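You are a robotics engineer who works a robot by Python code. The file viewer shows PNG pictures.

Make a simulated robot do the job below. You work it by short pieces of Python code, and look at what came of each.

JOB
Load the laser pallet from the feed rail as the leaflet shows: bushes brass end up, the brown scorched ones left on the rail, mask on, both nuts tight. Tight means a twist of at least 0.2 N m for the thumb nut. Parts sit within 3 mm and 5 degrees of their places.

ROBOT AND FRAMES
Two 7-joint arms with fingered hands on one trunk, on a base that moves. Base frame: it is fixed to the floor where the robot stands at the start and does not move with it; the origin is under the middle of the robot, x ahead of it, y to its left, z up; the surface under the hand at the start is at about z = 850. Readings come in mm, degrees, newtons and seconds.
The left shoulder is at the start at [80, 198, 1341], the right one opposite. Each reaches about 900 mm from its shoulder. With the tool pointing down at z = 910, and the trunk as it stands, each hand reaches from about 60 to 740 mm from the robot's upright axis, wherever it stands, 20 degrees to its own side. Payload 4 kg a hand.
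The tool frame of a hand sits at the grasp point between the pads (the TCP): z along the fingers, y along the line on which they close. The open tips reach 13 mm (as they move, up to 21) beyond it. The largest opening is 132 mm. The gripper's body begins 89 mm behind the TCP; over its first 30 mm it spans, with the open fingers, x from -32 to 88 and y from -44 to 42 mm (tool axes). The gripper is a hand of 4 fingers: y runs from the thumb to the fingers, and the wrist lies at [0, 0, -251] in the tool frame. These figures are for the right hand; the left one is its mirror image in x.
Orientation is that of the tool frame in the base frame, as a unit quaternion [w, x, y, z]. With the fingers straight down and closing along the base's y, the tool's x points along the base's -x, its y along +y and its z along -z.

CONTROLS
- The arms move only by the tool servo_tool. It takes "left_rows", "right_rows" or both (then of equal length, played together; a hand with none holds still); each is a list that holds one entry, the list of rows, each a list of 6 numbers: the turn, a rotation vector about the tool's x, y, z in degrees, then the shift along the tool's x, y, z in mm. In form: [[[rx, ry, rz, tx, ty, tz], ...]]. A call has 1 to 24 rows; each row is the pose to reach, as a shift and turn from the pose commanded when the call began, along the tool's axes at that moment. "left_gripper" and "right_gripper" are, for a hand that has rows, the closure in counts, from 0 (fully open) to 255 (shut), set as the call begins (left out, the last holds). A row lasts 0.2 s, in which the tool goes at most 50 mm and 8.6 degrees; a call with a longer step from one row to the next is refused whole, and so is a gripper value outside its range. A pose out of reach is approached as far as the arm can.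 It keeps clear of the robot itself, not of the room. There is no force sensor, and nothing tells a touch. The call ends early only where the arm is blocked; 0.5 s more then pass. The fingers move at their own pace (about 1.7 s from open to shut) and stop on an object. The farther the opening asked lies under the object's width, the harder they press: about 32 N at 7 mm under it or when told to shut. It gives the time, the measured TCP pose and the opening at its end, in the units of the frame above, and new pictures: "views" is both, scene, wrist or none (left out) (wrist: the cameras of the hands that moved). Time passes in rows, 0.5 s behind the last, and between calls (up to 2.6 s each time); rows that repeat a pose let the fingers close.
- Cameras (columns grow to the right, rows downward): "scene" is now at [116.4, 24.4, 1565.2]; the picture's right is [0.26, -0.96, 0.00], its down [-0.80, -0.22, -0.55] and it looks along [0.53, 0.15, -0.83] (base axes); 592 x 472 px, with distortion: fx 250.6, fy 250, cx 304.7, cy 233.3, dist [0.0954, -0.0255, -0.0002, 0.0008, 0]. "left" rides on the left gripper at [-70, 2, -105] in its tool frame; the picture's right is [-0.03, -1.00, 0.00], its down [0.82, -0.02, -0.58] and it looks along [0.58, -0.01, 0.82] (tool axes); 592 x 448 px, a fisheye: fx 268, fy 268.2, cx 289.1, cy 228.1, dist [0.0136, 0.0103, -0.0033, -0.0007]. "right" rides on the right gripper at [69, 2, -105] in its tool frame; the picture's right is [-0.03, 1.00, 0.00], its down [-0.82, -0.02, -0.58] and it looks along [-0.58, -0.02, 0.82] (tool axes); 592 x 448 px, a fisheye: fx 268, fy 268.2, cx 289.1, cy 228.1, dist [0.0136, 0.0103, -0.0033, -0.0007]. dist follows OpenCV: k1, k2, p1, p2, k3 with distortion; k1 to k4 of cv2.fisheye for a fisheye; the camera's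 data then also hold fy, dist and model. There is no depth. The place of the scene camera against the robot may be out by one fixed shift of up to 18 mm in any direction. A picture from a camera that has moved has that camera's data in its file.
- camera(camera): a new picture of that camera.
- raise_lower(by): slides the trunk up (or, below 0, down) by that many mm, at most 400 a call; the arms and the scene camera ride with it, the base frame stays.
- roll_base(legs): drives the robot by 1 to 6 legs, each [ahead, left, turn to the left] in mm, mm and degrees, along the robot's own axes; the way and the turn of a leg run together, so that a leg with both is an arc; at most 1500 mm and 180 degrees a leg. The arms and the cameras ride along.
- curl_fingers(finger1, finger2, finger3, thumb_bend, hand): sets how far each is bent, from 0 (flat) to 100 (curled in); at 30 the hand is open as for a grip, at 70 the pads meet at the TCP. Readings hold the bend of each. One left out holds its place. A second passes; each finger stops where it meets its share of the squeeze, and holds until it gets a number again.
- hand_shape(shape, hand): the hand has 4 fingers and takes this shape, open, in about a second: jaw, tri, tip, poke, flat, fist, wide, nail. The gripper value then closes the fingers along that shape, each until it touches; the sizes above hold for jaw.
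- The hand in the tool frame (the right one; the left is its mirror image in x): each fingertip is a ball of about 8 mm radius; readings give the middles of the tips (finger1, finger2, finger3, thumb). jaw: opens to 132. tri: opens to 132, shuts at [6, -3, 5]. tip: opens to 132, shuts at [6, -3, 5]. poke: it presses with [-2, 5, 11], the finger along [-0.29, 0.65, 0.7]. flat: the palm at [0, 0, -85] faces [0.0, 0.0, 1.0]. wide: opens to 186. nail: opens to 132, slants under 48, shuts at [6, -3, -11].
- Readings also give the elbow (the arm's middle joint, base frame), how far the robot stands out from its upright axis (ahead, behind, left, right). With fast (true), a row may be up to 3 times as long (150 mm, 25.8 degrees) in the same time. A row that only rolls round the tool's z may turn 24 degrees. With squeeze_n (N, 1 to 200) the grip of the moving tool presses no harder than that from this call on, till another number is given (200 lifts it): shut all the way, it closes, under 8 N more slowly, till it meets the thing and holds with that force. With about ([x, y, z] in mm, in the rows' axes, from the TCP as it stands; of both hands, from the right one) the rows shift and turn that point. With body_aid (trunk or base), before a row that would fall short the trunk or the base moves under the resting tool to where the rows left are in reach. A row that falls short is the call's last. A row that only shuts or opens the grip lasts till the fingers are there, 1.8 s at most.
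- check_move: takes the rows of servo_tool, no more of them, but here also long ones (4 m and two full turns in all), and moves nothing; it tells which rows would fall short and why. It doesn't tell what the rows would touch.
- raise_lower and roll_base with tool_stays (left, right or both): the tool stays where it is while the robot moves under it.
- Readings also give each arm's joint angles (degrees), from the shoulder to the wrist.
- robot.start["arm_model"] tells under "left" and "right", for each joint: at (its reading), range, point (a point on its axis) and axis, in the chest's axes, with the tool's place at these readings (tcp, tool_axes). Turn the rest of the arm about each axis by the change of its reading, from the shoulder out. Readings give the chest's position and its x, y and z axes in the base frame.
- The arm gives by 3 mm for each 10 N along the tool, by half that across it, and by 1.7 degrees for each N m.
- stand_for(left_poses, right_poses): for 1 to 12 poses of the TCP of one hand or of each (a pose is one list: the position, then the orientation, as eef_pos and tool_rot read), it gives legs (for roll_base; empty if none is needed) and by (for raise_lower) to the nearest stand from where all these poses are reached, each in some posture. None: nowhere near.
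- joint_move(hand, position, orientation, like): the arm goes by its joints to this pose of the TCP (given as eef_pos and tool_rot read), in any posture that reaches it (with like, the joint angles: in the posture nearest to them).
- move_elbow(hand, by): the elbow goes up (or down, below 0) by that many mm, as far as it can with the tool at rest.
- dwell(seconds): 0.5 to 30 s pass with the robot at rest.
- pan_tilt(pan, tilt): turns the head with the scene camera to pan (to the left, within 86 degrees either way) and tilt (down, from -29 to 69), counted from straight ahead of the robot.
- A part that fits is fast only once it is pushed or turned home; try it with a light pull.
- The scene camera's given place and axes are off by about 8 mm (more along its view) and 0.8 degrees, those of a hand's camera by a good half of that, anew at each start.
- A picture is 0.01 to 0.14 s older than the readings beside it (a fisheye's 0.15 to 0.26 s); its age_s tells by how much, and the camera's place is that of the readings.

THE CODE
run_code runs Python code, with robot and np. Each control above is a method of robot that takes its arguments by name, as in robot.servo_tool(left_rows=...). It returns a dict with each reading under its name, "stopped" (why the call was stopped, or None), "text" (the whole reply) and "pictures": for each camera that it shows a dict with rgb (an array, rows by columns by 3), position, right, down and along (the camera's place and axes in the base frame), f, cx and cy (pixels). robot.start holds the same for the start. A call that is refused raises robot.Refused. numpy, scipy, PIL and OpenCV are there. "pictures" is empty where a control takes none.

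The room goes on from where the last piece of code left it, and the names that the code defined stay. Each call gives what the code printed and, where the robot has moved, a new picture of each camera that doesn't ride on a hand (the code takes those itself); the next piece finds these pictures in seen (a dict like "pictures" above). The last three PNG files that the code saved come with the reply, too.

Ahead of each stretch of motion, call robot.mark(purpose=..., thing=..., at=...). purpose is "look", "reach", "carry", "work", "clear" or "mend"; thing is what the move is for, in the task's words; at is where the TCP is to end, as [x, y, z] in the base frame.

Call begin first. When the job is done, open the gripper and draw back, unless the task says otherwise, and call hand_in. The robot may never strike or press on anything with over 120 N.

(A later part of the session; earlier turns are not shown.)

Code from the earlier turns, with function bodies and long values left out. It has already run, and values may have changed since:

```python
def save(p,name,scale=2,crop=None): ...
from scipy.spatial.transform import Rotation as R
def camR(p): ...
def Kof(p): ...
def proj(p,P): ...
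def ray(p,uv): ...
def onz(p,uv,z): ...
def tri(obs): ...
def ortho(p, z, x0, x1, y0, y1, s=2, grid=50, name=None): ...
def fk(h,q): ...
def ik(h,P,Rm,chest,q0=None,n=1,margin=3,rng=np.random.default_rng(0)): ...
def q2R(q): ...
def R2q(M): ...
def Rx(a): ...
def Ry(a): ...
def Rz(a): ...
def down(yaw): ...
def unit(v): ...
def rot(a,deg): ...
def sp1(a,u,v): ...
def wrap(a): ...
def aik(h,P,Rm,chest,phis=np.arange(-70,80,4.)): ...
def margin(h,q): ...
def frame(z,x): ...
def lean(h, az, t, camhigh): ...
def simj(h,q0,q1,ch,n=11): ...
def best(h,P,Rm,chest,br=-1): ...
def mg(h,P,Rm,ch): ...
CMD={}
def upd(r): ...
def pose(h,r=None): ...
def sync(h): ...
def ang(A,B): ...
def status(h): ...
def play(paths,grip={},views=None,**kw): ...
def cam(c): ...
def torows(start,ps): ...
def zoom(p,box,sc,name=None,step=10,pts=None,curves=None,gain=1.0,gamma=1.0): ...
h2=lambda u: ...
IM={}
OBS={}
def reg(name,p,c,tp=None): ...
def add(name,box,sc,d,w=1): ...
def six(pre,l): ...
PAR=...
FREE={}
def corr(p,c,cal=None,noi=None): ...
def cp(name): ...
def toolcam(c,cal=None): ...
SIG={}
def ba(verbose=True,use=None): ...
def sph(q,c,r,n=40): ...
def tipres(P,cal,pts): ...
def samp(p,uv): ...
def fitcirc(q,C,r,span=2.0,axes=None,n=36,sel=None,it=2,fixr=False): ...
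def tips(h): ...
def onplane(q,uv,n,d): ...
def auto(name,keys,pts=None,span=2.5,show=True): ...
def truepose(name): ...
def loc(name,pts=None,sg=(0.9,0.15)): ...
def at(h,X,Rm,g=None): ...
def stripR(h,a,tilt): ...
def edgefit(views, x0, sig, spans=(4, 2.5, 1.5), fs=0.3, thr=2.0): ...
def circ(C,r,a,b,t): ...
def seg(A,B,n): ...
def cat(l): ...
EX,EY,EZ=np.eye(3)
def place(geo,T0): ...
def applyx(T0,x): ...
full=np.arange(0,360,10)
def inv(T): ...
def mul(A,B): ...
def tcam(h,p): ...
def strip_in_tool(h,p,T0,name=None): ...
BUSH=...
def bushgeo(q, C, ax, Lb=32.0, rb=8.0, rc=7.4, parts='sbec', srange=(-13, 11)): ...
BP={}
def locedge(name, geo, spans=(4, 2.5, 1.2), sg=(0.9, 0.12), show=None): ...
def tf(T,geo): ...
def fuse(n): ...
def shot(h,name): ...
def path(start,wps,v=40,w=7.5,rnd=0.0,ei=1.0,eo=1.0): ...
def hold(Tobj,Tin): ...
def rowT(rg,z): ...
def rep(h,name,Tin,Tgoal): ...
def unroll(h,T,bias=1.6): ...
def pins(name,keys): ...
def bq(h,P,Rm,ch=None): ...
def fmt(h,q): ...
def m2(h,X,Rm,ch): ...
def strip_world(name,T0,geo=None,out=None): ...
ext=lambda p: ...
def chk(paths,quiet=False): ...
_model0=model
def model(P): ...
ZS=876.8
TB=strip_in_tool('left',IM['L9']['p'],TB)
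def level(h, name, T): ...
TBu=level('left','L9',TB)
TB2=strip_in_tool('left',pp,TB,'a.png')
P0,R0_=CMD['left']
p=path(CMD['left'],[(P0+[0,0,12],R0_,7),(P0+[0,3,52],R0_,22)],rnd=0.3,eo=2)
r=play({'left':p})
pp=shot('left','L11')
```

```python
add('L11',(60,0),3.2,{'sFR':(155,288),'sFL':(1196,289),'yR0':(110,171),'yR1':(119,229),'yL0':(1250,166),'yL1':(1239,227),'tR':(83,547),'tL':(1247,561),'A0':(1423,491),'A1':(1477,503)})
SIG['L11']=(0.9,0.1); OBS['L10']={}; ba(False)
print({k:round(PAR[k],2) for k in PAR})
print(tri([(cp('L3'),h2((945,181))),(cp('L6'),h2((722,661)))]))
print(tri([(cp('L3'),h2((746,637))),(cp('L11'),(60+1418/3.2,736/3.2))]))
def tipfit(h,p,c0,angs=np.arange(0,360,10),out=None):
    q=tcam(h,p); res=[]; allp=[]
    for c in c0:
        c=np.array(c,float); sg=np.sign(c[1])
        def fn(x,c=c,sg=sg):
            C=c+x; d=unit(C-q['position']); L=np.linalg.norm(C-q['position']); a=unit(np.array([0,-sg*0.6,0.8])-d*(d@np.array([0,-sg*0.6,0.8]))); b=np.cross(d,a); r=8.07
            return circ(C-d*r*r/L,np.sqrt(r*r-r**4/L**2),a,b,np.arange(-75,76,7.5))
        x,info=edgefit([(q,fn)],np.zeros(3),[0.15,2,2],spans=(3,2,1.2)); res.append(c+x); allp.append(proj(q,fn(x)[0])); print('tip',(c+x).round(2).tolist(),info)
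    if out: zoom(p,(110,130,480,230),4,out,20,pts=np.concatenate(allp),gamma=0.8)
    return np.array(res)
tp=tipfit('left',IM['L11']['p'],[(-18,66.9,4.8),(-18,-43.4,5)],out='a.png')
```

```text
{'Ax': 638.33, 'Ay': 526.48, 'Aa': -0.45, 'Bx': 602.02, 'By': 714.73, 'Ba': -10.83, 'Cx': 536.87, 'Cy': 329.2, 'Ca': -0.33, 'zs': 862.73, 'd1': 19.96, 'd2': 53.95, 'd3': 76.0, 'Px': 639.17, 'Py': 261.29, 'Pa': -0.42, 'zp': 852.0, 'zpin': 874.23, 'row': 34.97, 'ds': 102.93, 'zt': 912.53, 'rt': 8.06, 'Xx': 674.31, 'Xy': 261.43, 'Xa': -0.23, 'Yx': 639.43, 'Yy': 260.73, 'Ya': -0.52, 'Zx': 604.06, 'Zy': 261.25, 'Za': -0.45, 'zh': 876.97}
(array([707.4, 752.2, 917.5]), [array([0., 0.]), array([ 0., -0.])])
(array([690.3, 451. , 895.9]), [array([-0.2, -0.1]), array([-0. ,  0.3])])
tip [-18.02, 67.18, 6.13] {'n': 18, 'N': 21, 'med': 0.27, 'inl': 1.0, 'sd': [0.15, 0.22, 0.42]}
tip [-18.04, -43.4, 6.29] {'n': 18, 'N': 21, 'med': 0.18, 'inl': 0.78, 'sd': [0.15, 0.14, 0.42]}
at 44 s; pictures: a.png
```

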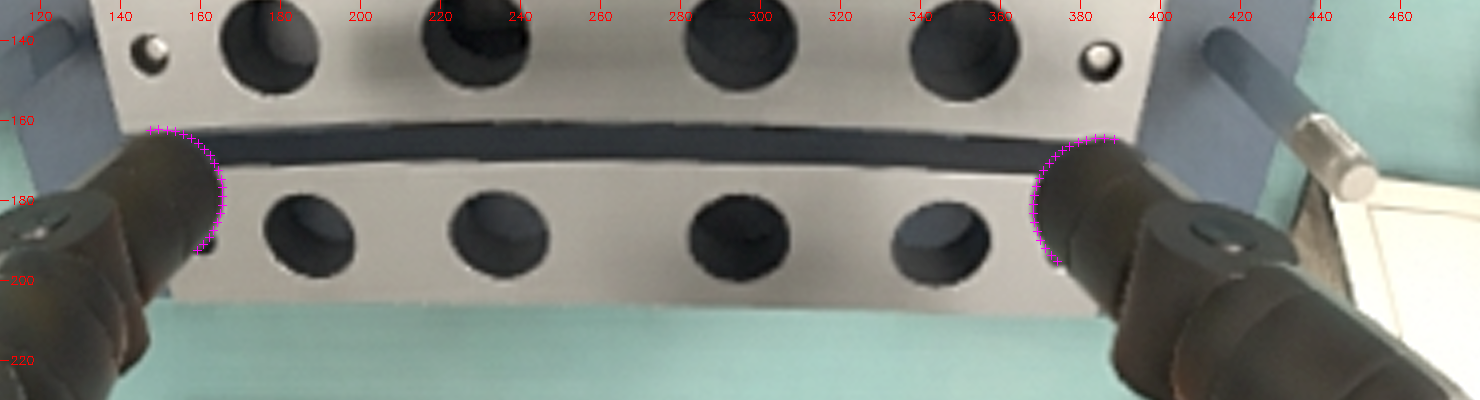

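```python
robot.mark(purpose='reach',thing='nest strip',at=[655,539,872])
CMD['left']=truepose('L11')
r=upd(robot.curl_fingers(thumb_bend=50.6,hand='left')); print(tips('left'))
GA=np.array([-18,13.2,5.5]); Ra=stripR('left',PAR['Aa'],14); Xa=np.array([PAR['Ax'],PAR['Ay'],PAR['zs']])
p=path(CMD['left'],[at('left',[636,400,932],stripR('left',0,9),GA)+(38,),at('left',Xa+[-3,-8,50],Ra,GA)+(35,),at('left',Xa+[-1,0,22],Ra,GA)+(15,)],rnd=0.8,eo=2.5)
if chk({'left':p}):
    r=play({'left':p}); print(tips('left'))
    pp=shot('left','L12'); auto('L12',['A2','A3']); tp=tipfit('left',pp,[(-18,67,5.5),(-18,-41,5.5)])
    zoom(pp,(60,60,530,330),3.2,'a.png',20,gamma=0.9)
```

```text
[[-18.   66.9   4.8]
 [ 18.1   6.7  -5.9]
 [ 18.3  -6.5  -4.4]
 [-18.2 -40.7   5.3]]
12 rows: every row is in reach
left t 48.5 P [653.5 538.8 894.9] err [-0.1 -0.8  0.5] rot err [-0.  -0.1 -0.2] gap 93.1 q [ -5.6 -12.5  33.8  82.  144.1 108.2  60.2] stopped None
[[-18.   66.9   4.8]
 [ 18.1   6.7  -5.9]
 [ 18.3  -6.5  -4.4]
 [-18.2 -40.7   5.3]]
A2 [0.41, -0.46] 16.98 0.05 ; A3 [0.44, -0.59] 17.05 0.09 ; 
tip [-18.0, 67.24, 5.74] {'n': 21, 'N': 21, 'med': 0.15, 'inl': 1.0, 'sd': [0.14, 0.19, 0.36]}
tip [-18.06, -41.66, 6.8] {'n': 20, 'N': 21, 'med': 0.22, 'inl': 0.95, 'sd': [0.16, 0.14, 0.42]}
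at 49 s; pictures: scene, a.png
```

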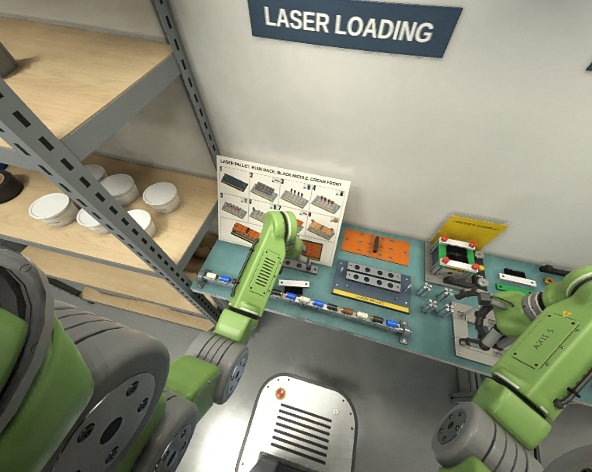

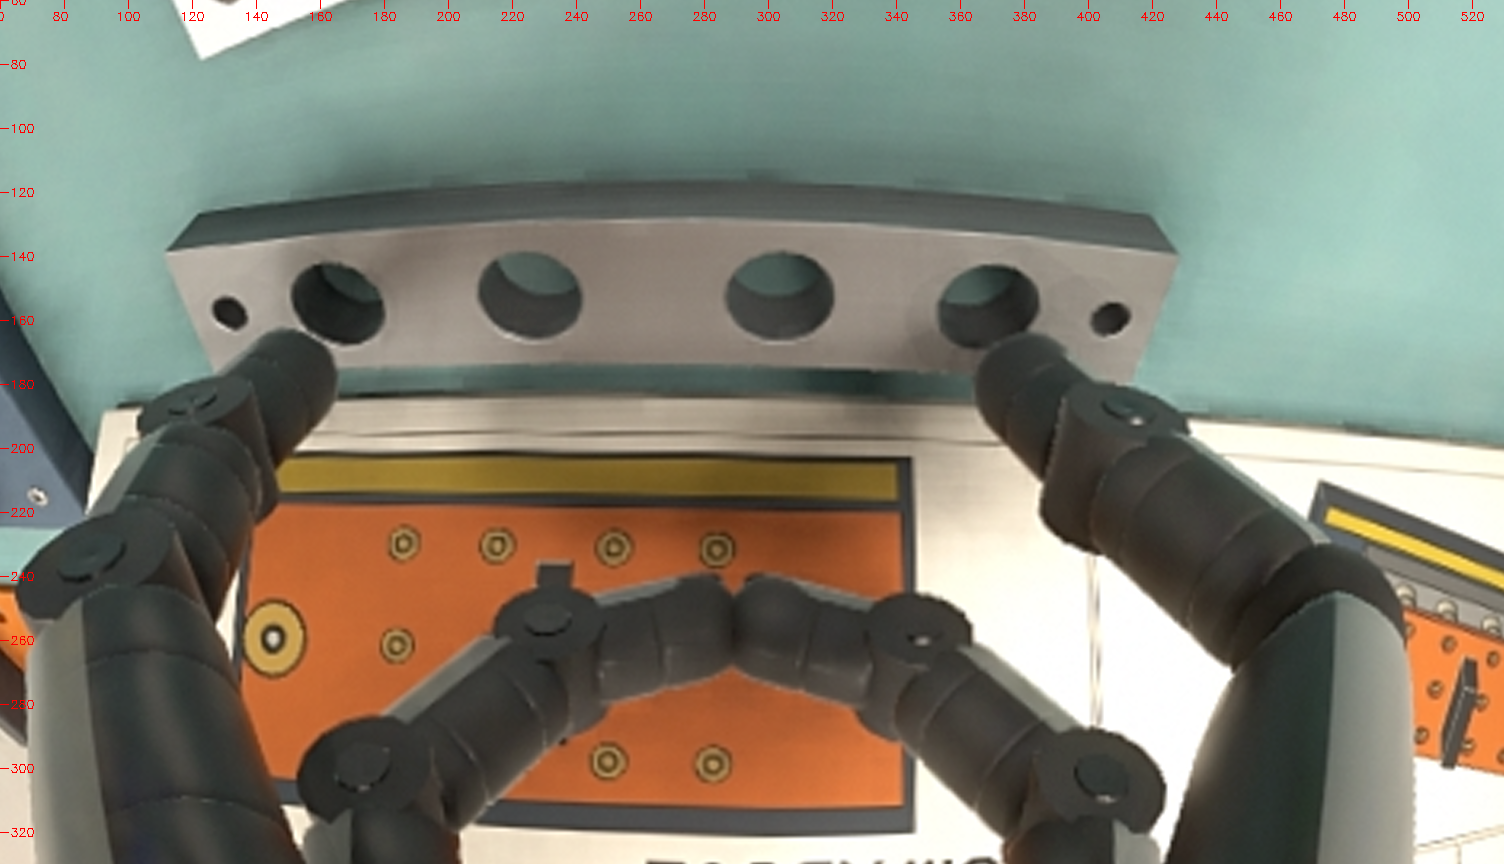

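```python
auto('L12',['A0','A5']); CMD['left']=loc('L12')
print('leaflet',tri([(cp('L12'),(60+273/3.2,60+638/3.2)),(cp('L11'),(60+1418/3.2,736/3.2)),(cp('L3'),h2((746,637)))]))
GA=np.array([-18,13.0,5.8])
p=path(CMD['left'],[at('left',Xa+[0,0,10],Ra,GA)+(10,),at('left',Xa+[0,0,-0.6],Ra,GA)+(6,)],rnd=0.3,eo=2)
r=play({'left':p}); print(tips('left'))
TA=strip_in_tool('left',cam('left'),mul(inv(CMD['left']),(Xa,Rz(PAR['Aa']))))
if abs(TA[0][2]-5.5)<2.5:
    r=upd(robot.curl_fingers(finger1=38.5,thumb_bend=53,hand='left')); print(tips('left'),r['left_bend'],r['left_finger_gap'])
    TA=strip_in_tool('left',cam('left'),TA,'a.png')
```

```text
A0 [0.6, -0.12] 7.08 0.05 ; A5 [0.49, -0.86] 7.01 0.05 ; 
loc L12 [-0.81, 0.57, 0.51, -0.01, 0.02, -0.03] rms 0.08
leaflet (array([690.3, 451.1, 895.8]), [array([-0.2,  0.4]), array([-0.1,  0.2]), array([-0.2, -0.2])])
left t 49.8 P [657.2 538.6 872.5] err [ 2.7 -0.8  0.4] rot err [-0.  -0.1  0.5] gap 93.3 q [ -5.8 -10.7  30.7  79.7 146.3 103.4  63.2] stopped None
[[-18.   66.9   4.8]
 [ 18.1   6.7  -5.9]
 [ 18.3  -6.5  -4.4]
 [-18.2 -40.7   5.3]]
strip in tool [-18.45, 12.44, 6.87] d [-0.59, -0.56, 1.65, -0.13, 0.03, 0.24] {'n': 206, 'N': 210, 'med': 0.21, 'inl': 0.86, 'sd': [0.03, 0.03, 0.07, 0.06, 0.14, 0.04]}
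[[-18.5  70.1   3.9]
 [ 17.9   4.8  -5.5]
 [ 18.3  -6.5  -4.4]
 [-17.6 -32.9   4.8]] [33.0, 74.0, 74.0, 54.0] 88.1
strip in tool [-17.86, 12.88, 7.2] d [0.58, 0.44, 0.33, -0.44, 1.05, -0.22] {'n': 155, 'N': 210, 'med': 0.23, 'inl': 0.84, 'sd': [0.05, 0.07, 0.11, 0.12, 0.15, 0.05]}
at 51 s; pictures: scene, a.png
```

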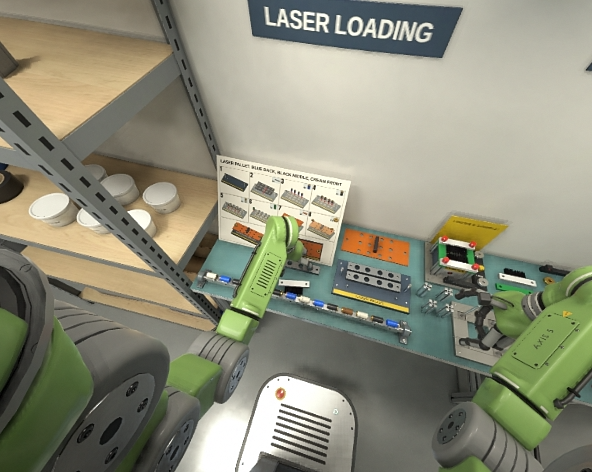

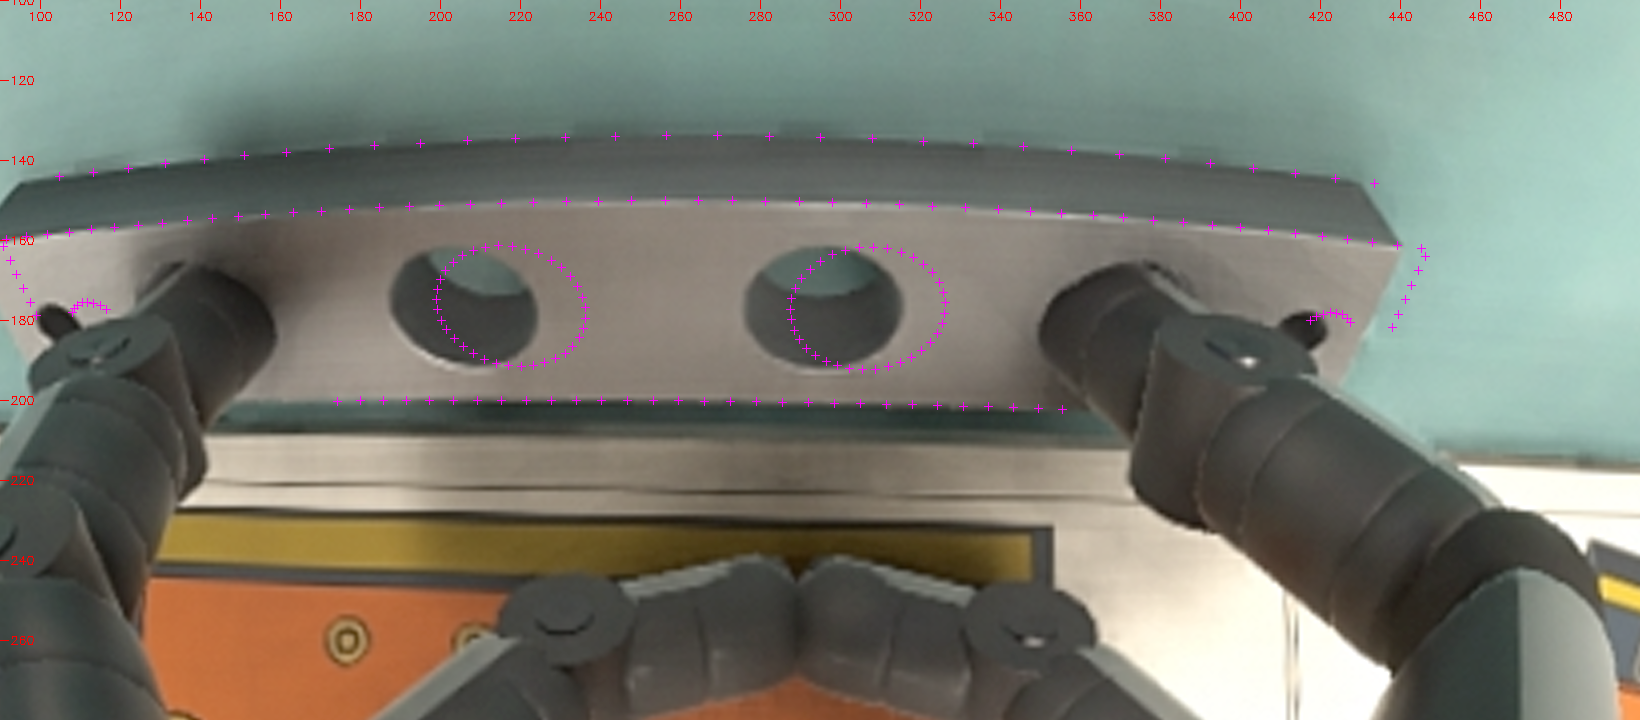

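```python
TA=strip_in_tool('left',cam('left'),(np.array([-18.2,17.9,5.5]),TA[1]))
robot.mark(purpose='carry',thing='nest strip',at=[621,279,885])
P0,R0_=CMD['left']
TAu=mul(inv(CMD['left']),(Xa,Rz(PAR['Aa']))); TAu=(TA[0],TAu[1]); goal=hold(rowT(-1,897),TAu)
p=path(CMD['left'],[(P0+[-2,0,10],R0_,8),(P0+[-25,-15,42],R0_,22),(np.array([goal[0][0]-3,440,925]),goal[1],34),(goal[0]+[0,15,14],goal[1],30),goal+(10,)],rnd=0.7,eo=2.5)
print(np.array([mul(a,TAu)[0] for a in p]))
if chk({'left':p}):
    r=play({'left':p}); print(tips('left'))
    pp=shot('left','L13'); TA=strip_in_tool('left',pp,TA,'a.png'); auto('L13',['Y2','Y3','Y4'])
    M=model(PAR); q=cp('L13'); zoom(pp,(20,0,560,300),3,'b.png',20,pts=proj(q,[M[k] for k in M if k[0] in 'ptYX']+[FREE[k] for k in FREE if k[0] in 'sy']),gamma=0.9)
```

```text
strip in tool [-18.52, 17.92, 5.56] d [-0.32, 0.02, 0.06, 0.4, -0.72, -0.14] {'n': 207, 'N': 210, 'med': 0.21, 'inl': 0.89, 'sd': [0.04, 0.03, 0.07, 0.07, 0.15, 0.04]}
[[636.9 521.6 866.2]
 [632.1 519.1 876.7]
 [621.4 512.2 892.2]
 [612.2 495.5 904.2]
 [607.  464.9 909.6]
 [602.9 432.3 913.4]
 [601.6 401.6 914.5]
 [602.2 372.1 913.7]
 [602.8 342.6 912.9]
 [603.4 313.1 912. ]
 [604.  285.8 910.6]
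 [604.2 271.1 905.9]
 [604.2 264.6 899.8]
 [604.2 261.9 897.3]
 [604.2 261.5 897. ]]
15 rows: every row is in reach
left t 54.3 P [623.5 279.  906. ] err [ 2.6 -0.3 -0.9] rot err [ 0.1 -0.1  0.3] gap 88.5 q [-41.8   6.   27.   68.9 134.5 111.1  94.5] stopped None
[[-18.5  70.1   3.9]
 [ 18.    6.   -4.7]
 [ 18.3  -6.5  -4.4]
 [-17.7 -33.3   4.8]]
strip in tool [-18.48, 18.1, 6.04] d [0.04, 0.18, 0.47, 0.25, 0.74, 0.07] {'n': 203, 'N': 210, 'med': 0.21, 'inl': 0.89, 'sd': [0.04, 0.03, 0.07, 0.07, 0.15, 0.04]}
Y2 [-0.36, 1.1] 17.47 0.14 ; Y3 [-0.12, 0.97] 17.32 0.24 BAD; Y4 [0.21, 0.84] 16.49 0.16 ;
at 54 s; pictures: scene, a.png, b.png
```

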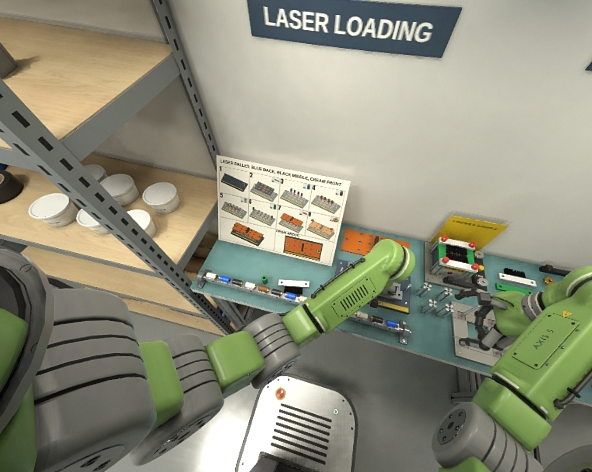

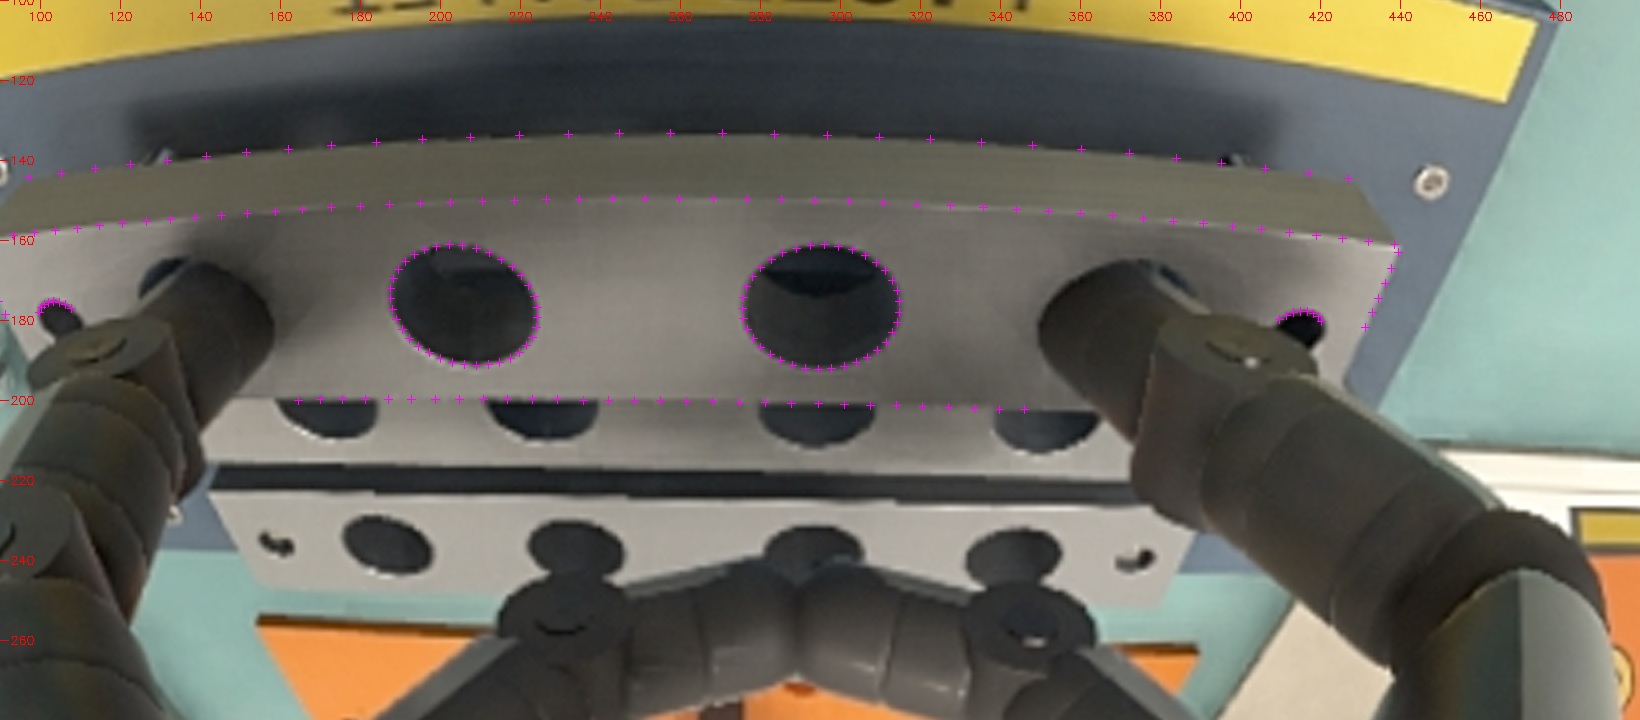

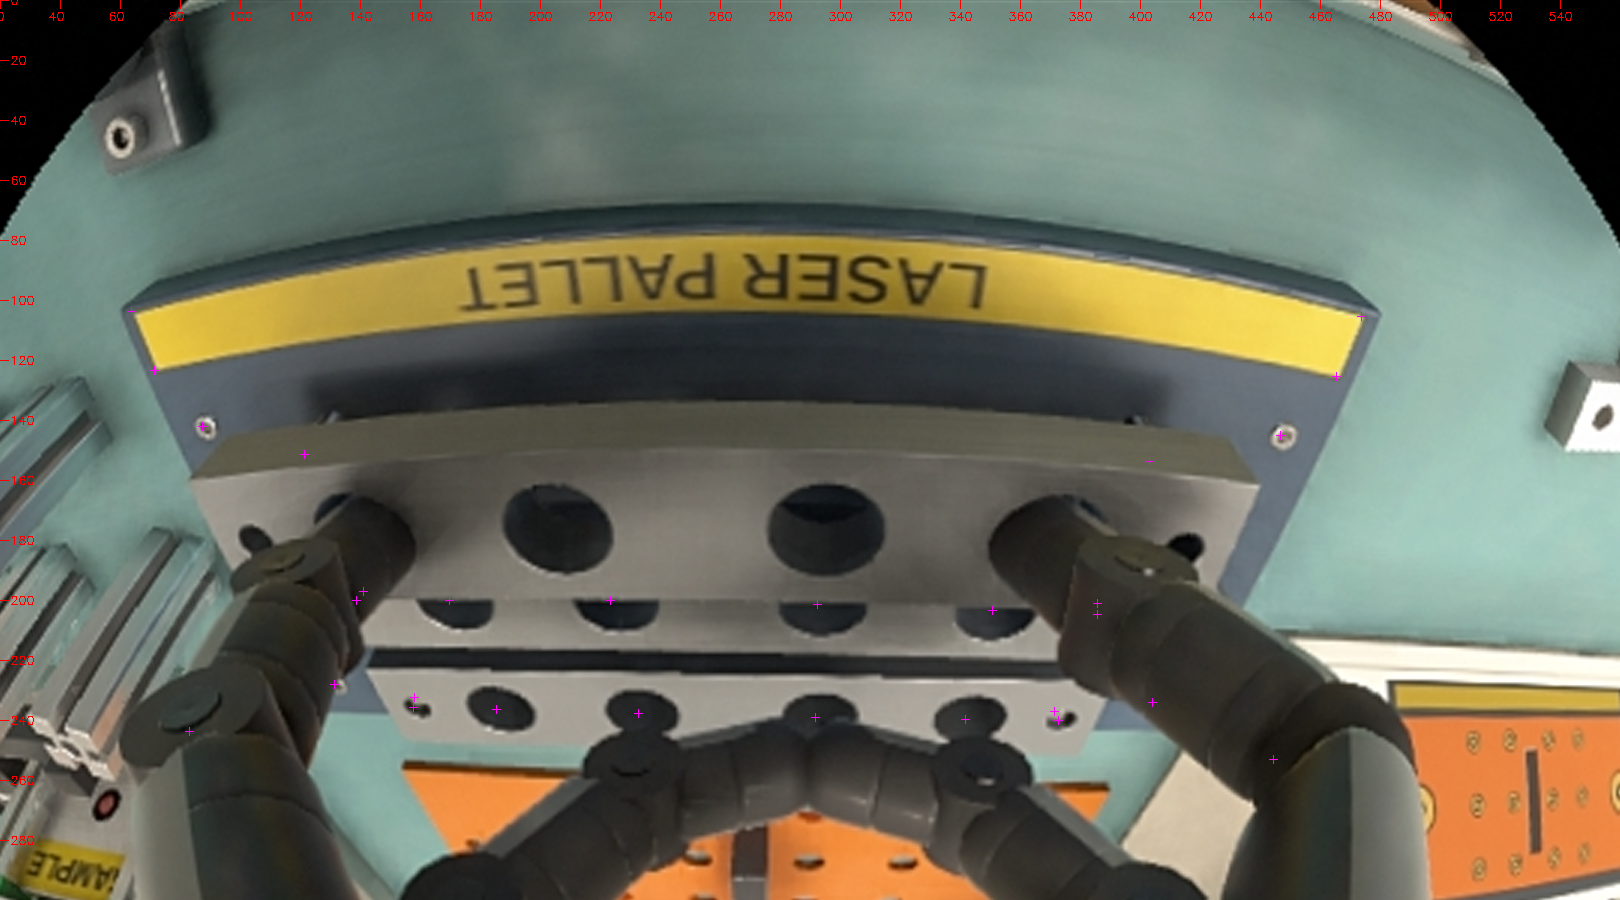

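```python
OBS['L13']={}
add('L13',(20,0),3,{'sFR':(206,427),'sFL':(1284,436),'yR0':(135,313),'yR1':(158,371),'yL0':(1362,317),'yL1':(1339,377)}); auto('L13',['X1','X2','X4'])
loc('L13'); rep('left','L13',TA,rowT(-1,ZS))
TAu=level('left','L13',TA); CMD['left']=truepose('L13')
p=path(CMD['left'],[hold(rowT(-1,891),TAu)+(3,),hold(rowT(-1,ZS-1.0),TAu)+(5,)],rnd=0.3,eo=2.5)
r=play({'left':p}); print(tips('left'))
pp=shot('left','L14'); TA2=strip_in_tool('left',pp,TA,'a.png'); auto('L14',['Y1','Y2','Y3','Y4']); loc('L14',sg=(2,.1)); rep('left','L14',TA2,rowT(-1,ZS))
```

```text
X1 [0.08, 1.0] 16.73 0.1 ; X2 [0.08, 0.95] 16.7 0.13 ; X4 [-0.03, 0.96] 16.81 0.14 ; 
loc L13 [-0.29, -0.78, 0.14, -0.02, -0.02, -0.12] rms 0.17
part now [606.8 260.1 895.5] off [2.61, -1.43, 18.71] rot [0.16, -1.24, 0.22] true-cmd [2.38, -1.22, -0.97]
left t 56.4 P [620.7 278.4 887.4] err [-0.1 -1.1  1.3] rot err [0.1 0.1 0.5] gap 90.9 q [-41.9   6.2  24.7  68.2 136.5 107.3  97. ] stopped None
[[-18.1  67.6   4.5]
 [ 18.    6.   -4.7]
 [ 18.3  -6.5  -4.4]
 [-17.3 -38.8   5.4]]
strip in tool [-18.49, 15.08, 7.15] d [-0.02, -3.02, 1.11, -0.1, -0.96, 0.14] {'n': 204, 'N': 210, 'med': 0.2, 'inl': 0.85, 'sd': [0.04, 0.03, 0.08, 0.08, 0.14, 0.04]}
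Y1 [-1.38, 2.71] 16.64 0.08 ; Y2 [-1.39, 2.16] 16.53 0.07 ; Y3 [-1.46, 1.64] 16.66 0.12 ; Y4 [-1.45, 1.29] 16.71 0.09 ; 
loc L14 [0.01, -1.75, 1.2, -0.0, -0.0, -0.02] rms 0.06
part now [604.5 261.9 876.6] off [0.35, 0.39, -0.21] rot [-0.05, -0.11, 0.21] true-cmd [0.0, -2.52, 1.83]
at 56 s; pictures: scene, a.png
```

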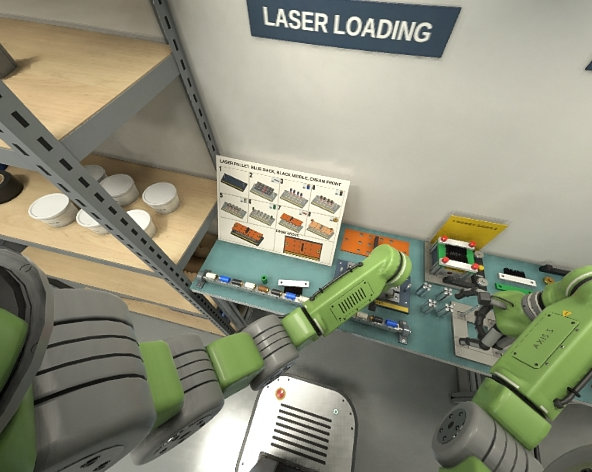

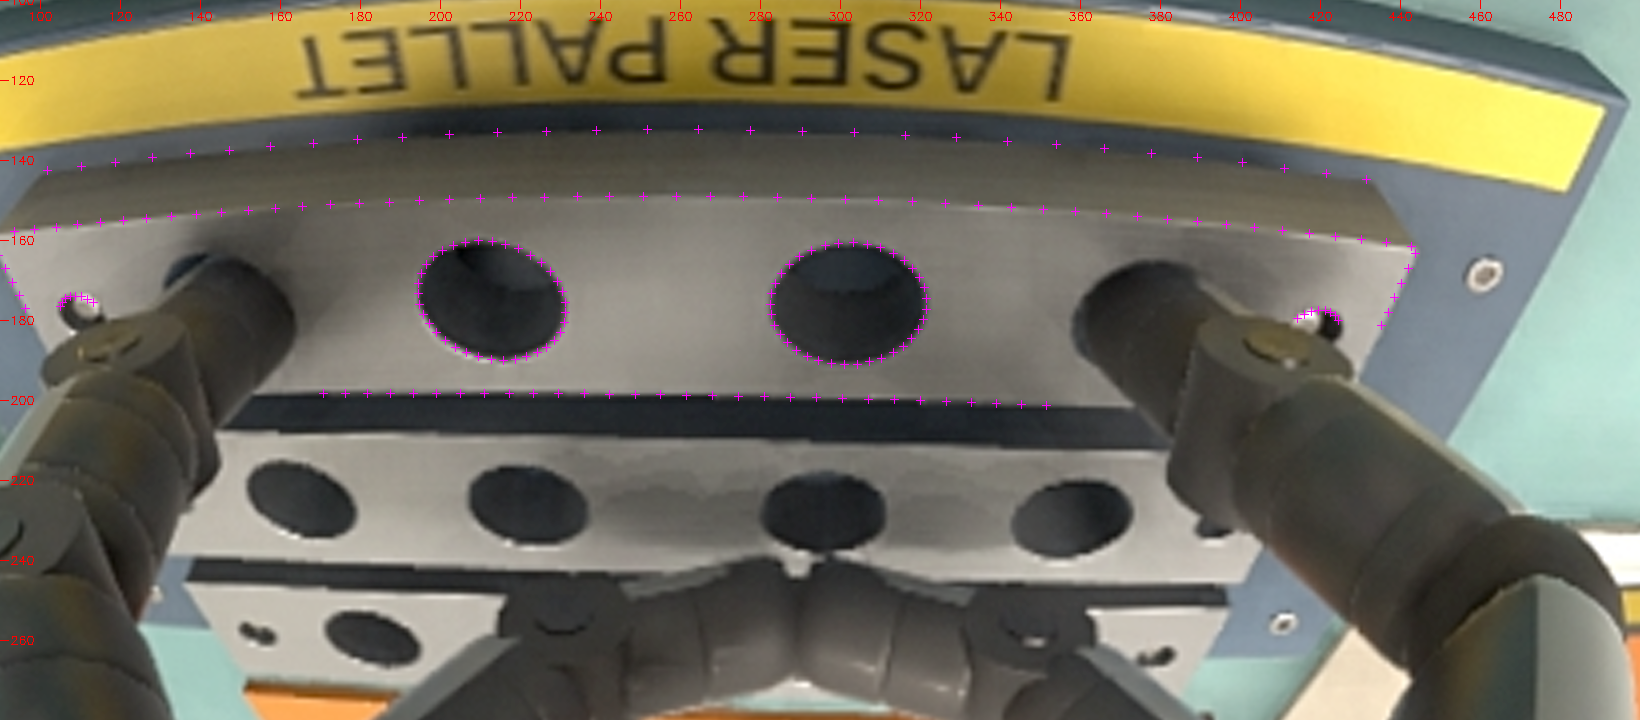

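```python
robot.mark(purpose='clear',thing='nest strip',at=[612,277,945])
r=upd(robot.curl_fingers(finger1=33.3,thumb_bend=51.7,hand='left')); print(tips('left'),r['left_bend'],r['left_finger_gap']); status('left')
P0,R0_=CMD['left']
p=path(CMD['left'],[(P0+[0,-1.5,2],R0_,4),(P0+[-1,-1.5,13],R0_,7),(P0+[-8,6,62],R0_,24)],rnd=0.3,eo=2)
r=play({'left':p}); print(tips('left'))
pp=shot('left','L15'); auto('L15',['X2','X3','Y2','Y3','Y1','Y4']); loc('L15',sg=(2,.1))
strip_world('L15',rowT(-1,ZS),out='a.png')
```

```text
[[-17.8  68.7   4.5]
 [ 18.    6.   -4.7]
 [ 18.3  -6.5  -4.4]
 [-17.9 -39.8   4.8]] [33.0, 74.0, 74.0, 51.0] 93.0
left t 57.3 P [620.8 278.2 886.9] err [ 0.  -1.3  0.8] rot err [0.1 0.1 0.6] gap 93.0 q [-41.9   6.4  24.6  68.1 136.6 107.2  97.2] stopped None
left t 59.0 P [614.6 284.9 949.3] err [ 1.8 -0.6  1.2] rot err [0.1 0.  0.5] gap 93.7 q [-41.9   1.9  33.7  73.5 128.7 121.7  87.7] stopped None
[[-17.8  68.7   4.5]
 [ 18.    6.   -4.7]
 [ 18.3  -6.5  -4.4]
 [-19.3 -39.7   5.5]]
X2 [1.18, 0.87] 16.65 0.13 ; X3 [1.11, 0.81] 16.85 0.12 ; Y2 [1.33, 0.75] 17.01 0.09 ; Y3 [1.3, 0.82] 16.91 0.13 ; Y1 [1.38, 0.68] 16.86 0.1 ; Y4 [1.05, 0.82] 16.89 0.1 ; 
loc L15 [-1.15, -0.82, -0.1, 0.03, -0.01, -0.04] rms 0.08
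strip offset from its place [0.28, 0.38, -0.3, -0.08, 0.04, 0.25] {'n': 209, 'N': 210, 'med': 0.19, 'inl': 0.96, 'sd': [0.06, 0.04, 0.11, 0.11, 0.17, 0.06]}
at 59 s; pictures: scene, a.png
```

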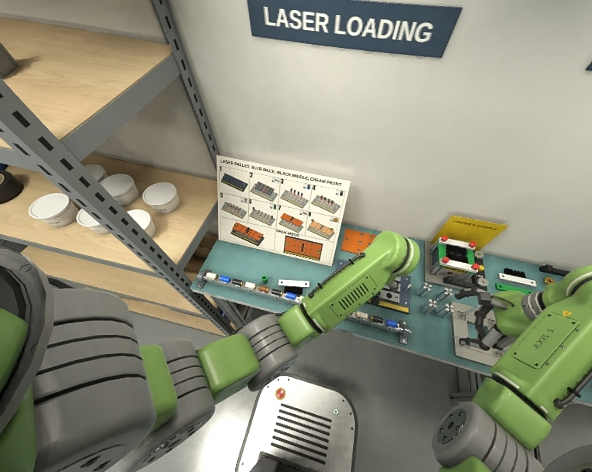

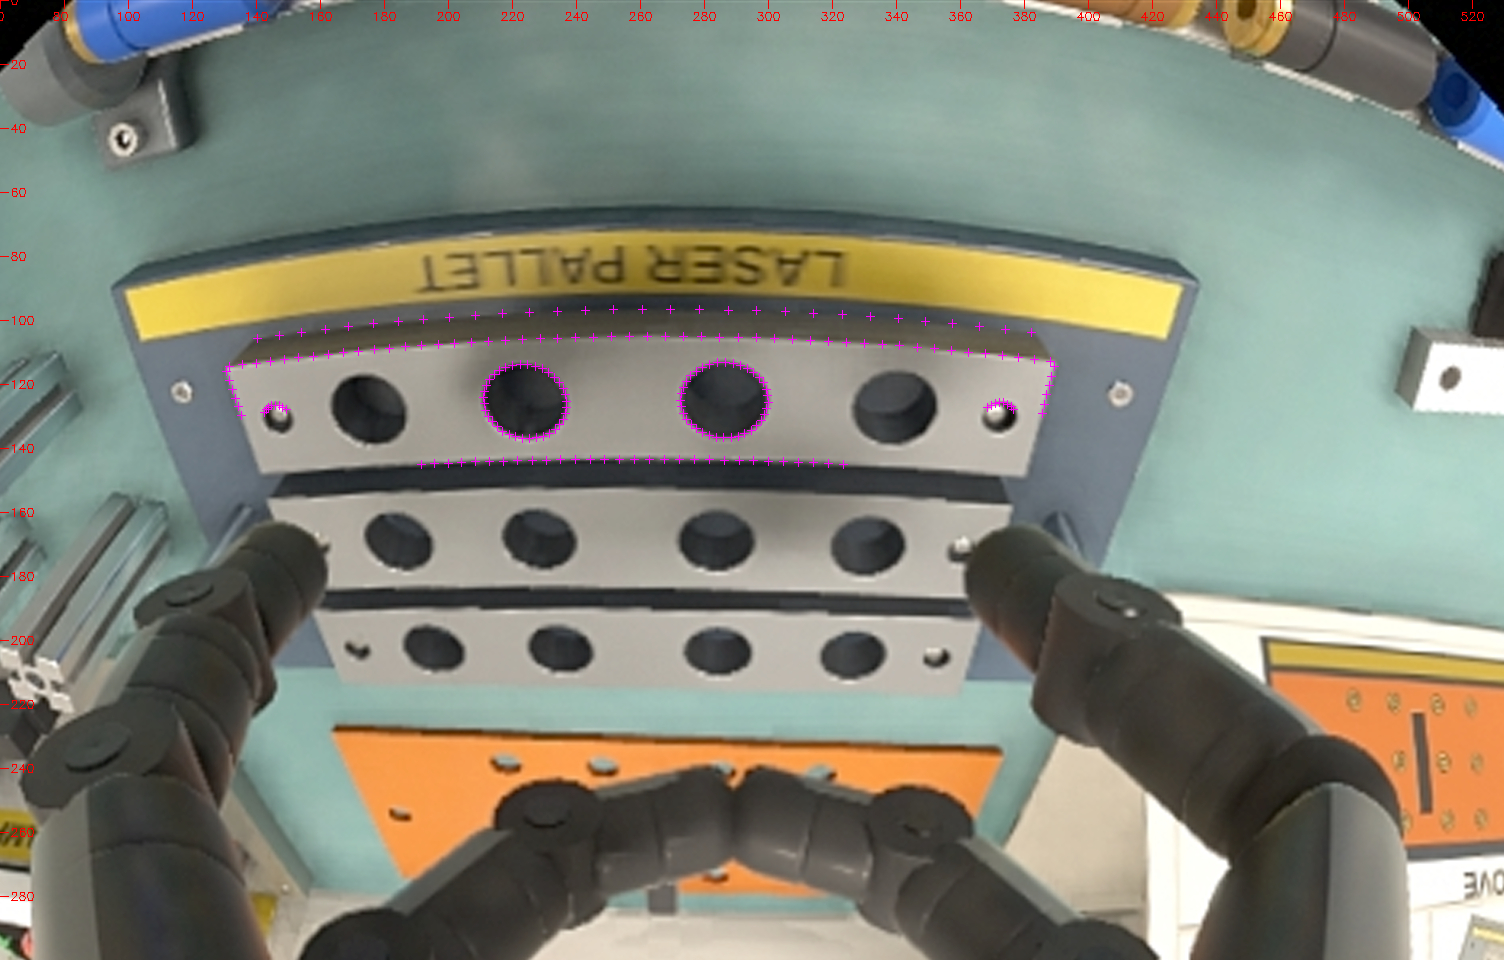

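```python
auto('L15',['Z1','Z2','Z3','Z4','X1','X4'],show=False)
add('L15',(60,0),3.2,{'sFR':(182,391),'sFL':(1121,393),'yR0':(125,290),'yR1':(141,343),'yL0':(1183,283),'yL1':(1164,338),'br0':(1450,378)}); SIG['L15']=(0.9,0.1); SIG['L13']=(0.9,0.1); OBS['L14']={}; OBS['L12']={k:v for k,v in OBS['L12'].items()}
ba(False); print({k:round(PAR[k],2) for k in PAR if k[0] in 'XYZPz'})
robot.mark(purpose='reach',thing='blue bush',at=[514,200,905])
r=upd(robot.roll_base(legs=[[-18,110,0]])); print(r['robot x, y, heading'],r['chest position'],r['stopped']); sync('left');sync('right')
p=path(CMD['left'],[(np.array([560,560,985]),lean('left',180,10,False)@Rz(25),36),(np.array([519,700,975]),lean('left',-90,15,True),36)],rnd=1.5,eo=2)
if chk({'left':p}):
    r=play({'left':p},grip={'left':178}); print(tips('left'),r['left_bend'],r['left_shape'])
    pp=shot('left','L16'); zoom(pp,(0,0,592,448),2.5,'a.png',50,gamma=0.8,curves=[sph(toolcam('left'),c,8) for c in tips('left')])
```

```text
{'zs': 862.77, 'Px': 639.28, 'Py': 261.38, 'Pa': -0.41, 'zp': 852.0, 'zpin': 874.28, 'zt': 912.57, 'Xx': 674.42, 'Xy': 261.54, 'Xa': -0.23, 'Yx': 639.58, 'Yy': 260.83, 'Ya': -0.52, 'Zx': 604.32, 'Zy': 262.19, 'Za': -0.28, 'zh': 876.96}
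[133.3, 485.2, 0.2] [132.9, 488.0, 1410.6] None
16 rows: every row is in reach
left t 64.4 P [520.5 696.3 975.3] err [ 1.5 -3.7  0.3] rot err [-0.1  0.  -0.2] gap 40.7 q [ -9.3 -43.4  77.8  71.  112.9 136.8 -46.9] stopped None
[[-17.5  27.3   4.9]
 [ 18.2  28.    4.8]
 [ 18.4 -27.4   5.1]
 [-18.1 -27.9   4.8]] [58.0, 58.0, 58.0, 58.0] tip
at 64 s; pictures: scene, a.png
```

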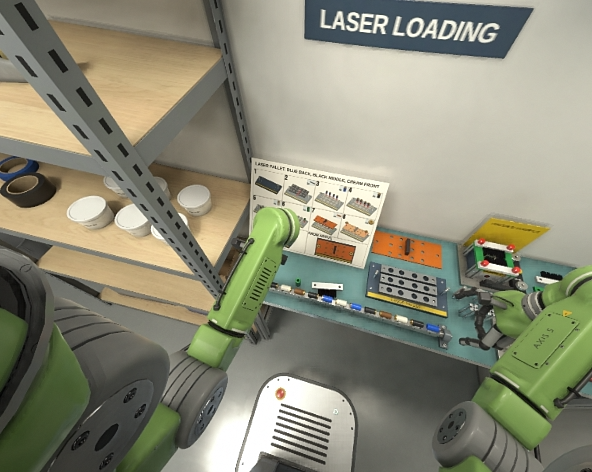

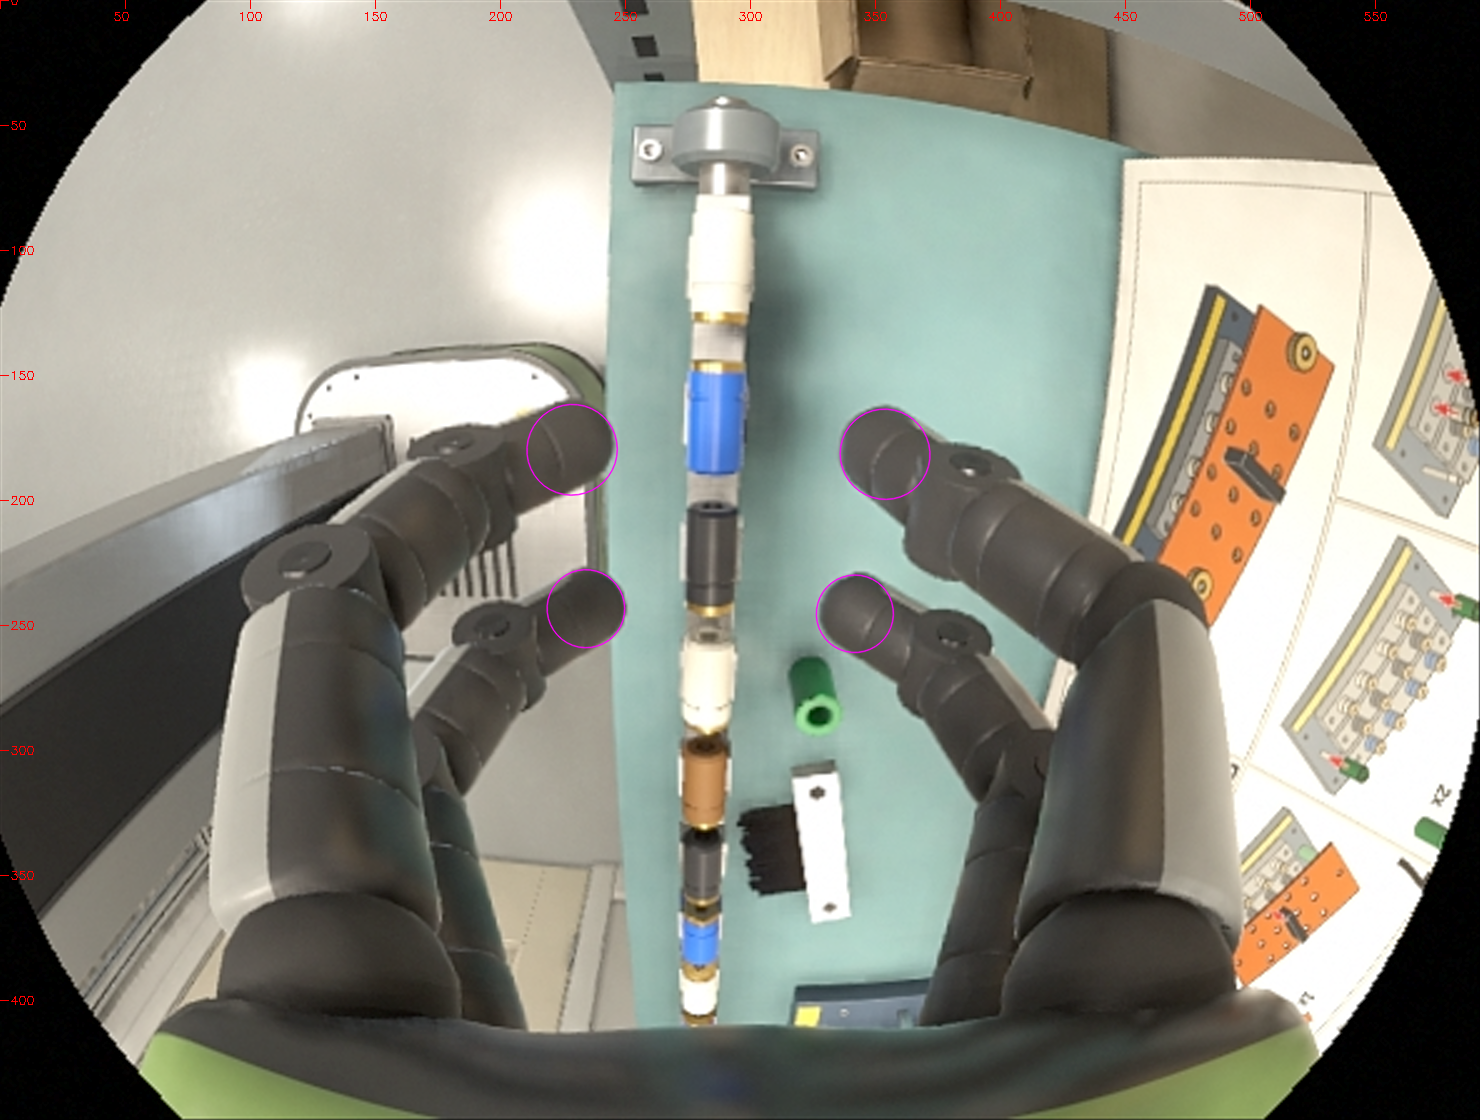

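```python
qt=toolcam('left')
print('gap40 f1',onplane(qt,np.array([(455,442),(305,556),(968,460)])/2.5,[1,0,0],-27),'far',onplane(qt,np.array([(490,627),(953,634)])/2.5,[1,0,0],9))
print('curled',onplane(qt,[h2((457,510)),h2((345,602)),h2((697,510)),h2((808,604))],[1,0,0],9))
q=cp('L16')
for i in (1,2,3,4):
    sg=BUSH[i][1]; x,info=edgefit([(q,lambda x:bushgeo(q,BP[i]+x[:3],[0,sg,0]))],np.zeros(3),[2,3,.5],spans=(3,2,1.2)); print(i,x,info)
zoom(IM['L16']['p'],(255,130,320,330),6,'a.png',10)
RR=shot('right','R15'); zoom(RR,(0,0,592,448),2.5,'b.png',50,gamma=0.8)
```

```text
gap40 f1 [[-27.   41.6 -11.9]
 [-27.   51.  -42.7]
 [-27.  -35.5 -14.6]] far [[  9.   42.  -12.7]
 [  9.  -42.  -12.2]]
curled [[  9.   26.6 -14.5]
 [  9.   43.9 -41.9]
 [  9.  -26.1 -13. ]
 [  9.  -43.9 -40.6]]
1 [ 0.9 -1.2 18.4] {'n': 47, 'N': 57, 'med': 0.12, 'inl': 0.87, 'sd': [0.06, 0.06, 0.48]}
2 [ 0.8 -0.5 -0.6] {'n': 51, 'N': 57, 'med': 0.33, 'inl': 0.8, 'sd': [0.08, 0.1, 0.62]}
3 [ 0.5 -1.3 -2.3] {'n': 57, 'N': 57, 'med': 0.35, 'inl': 0.7, 'sd': [0.14, 0.24, 0.62]}
4 [ 0.3 -0.3  0.3] {'n': 46, 'N': 57, 'med': 0.26, 'inl': 0.78, 'sd': [0.08, 0.3, 0.48]}
at 64 s; pictures: a.png, b.png
```

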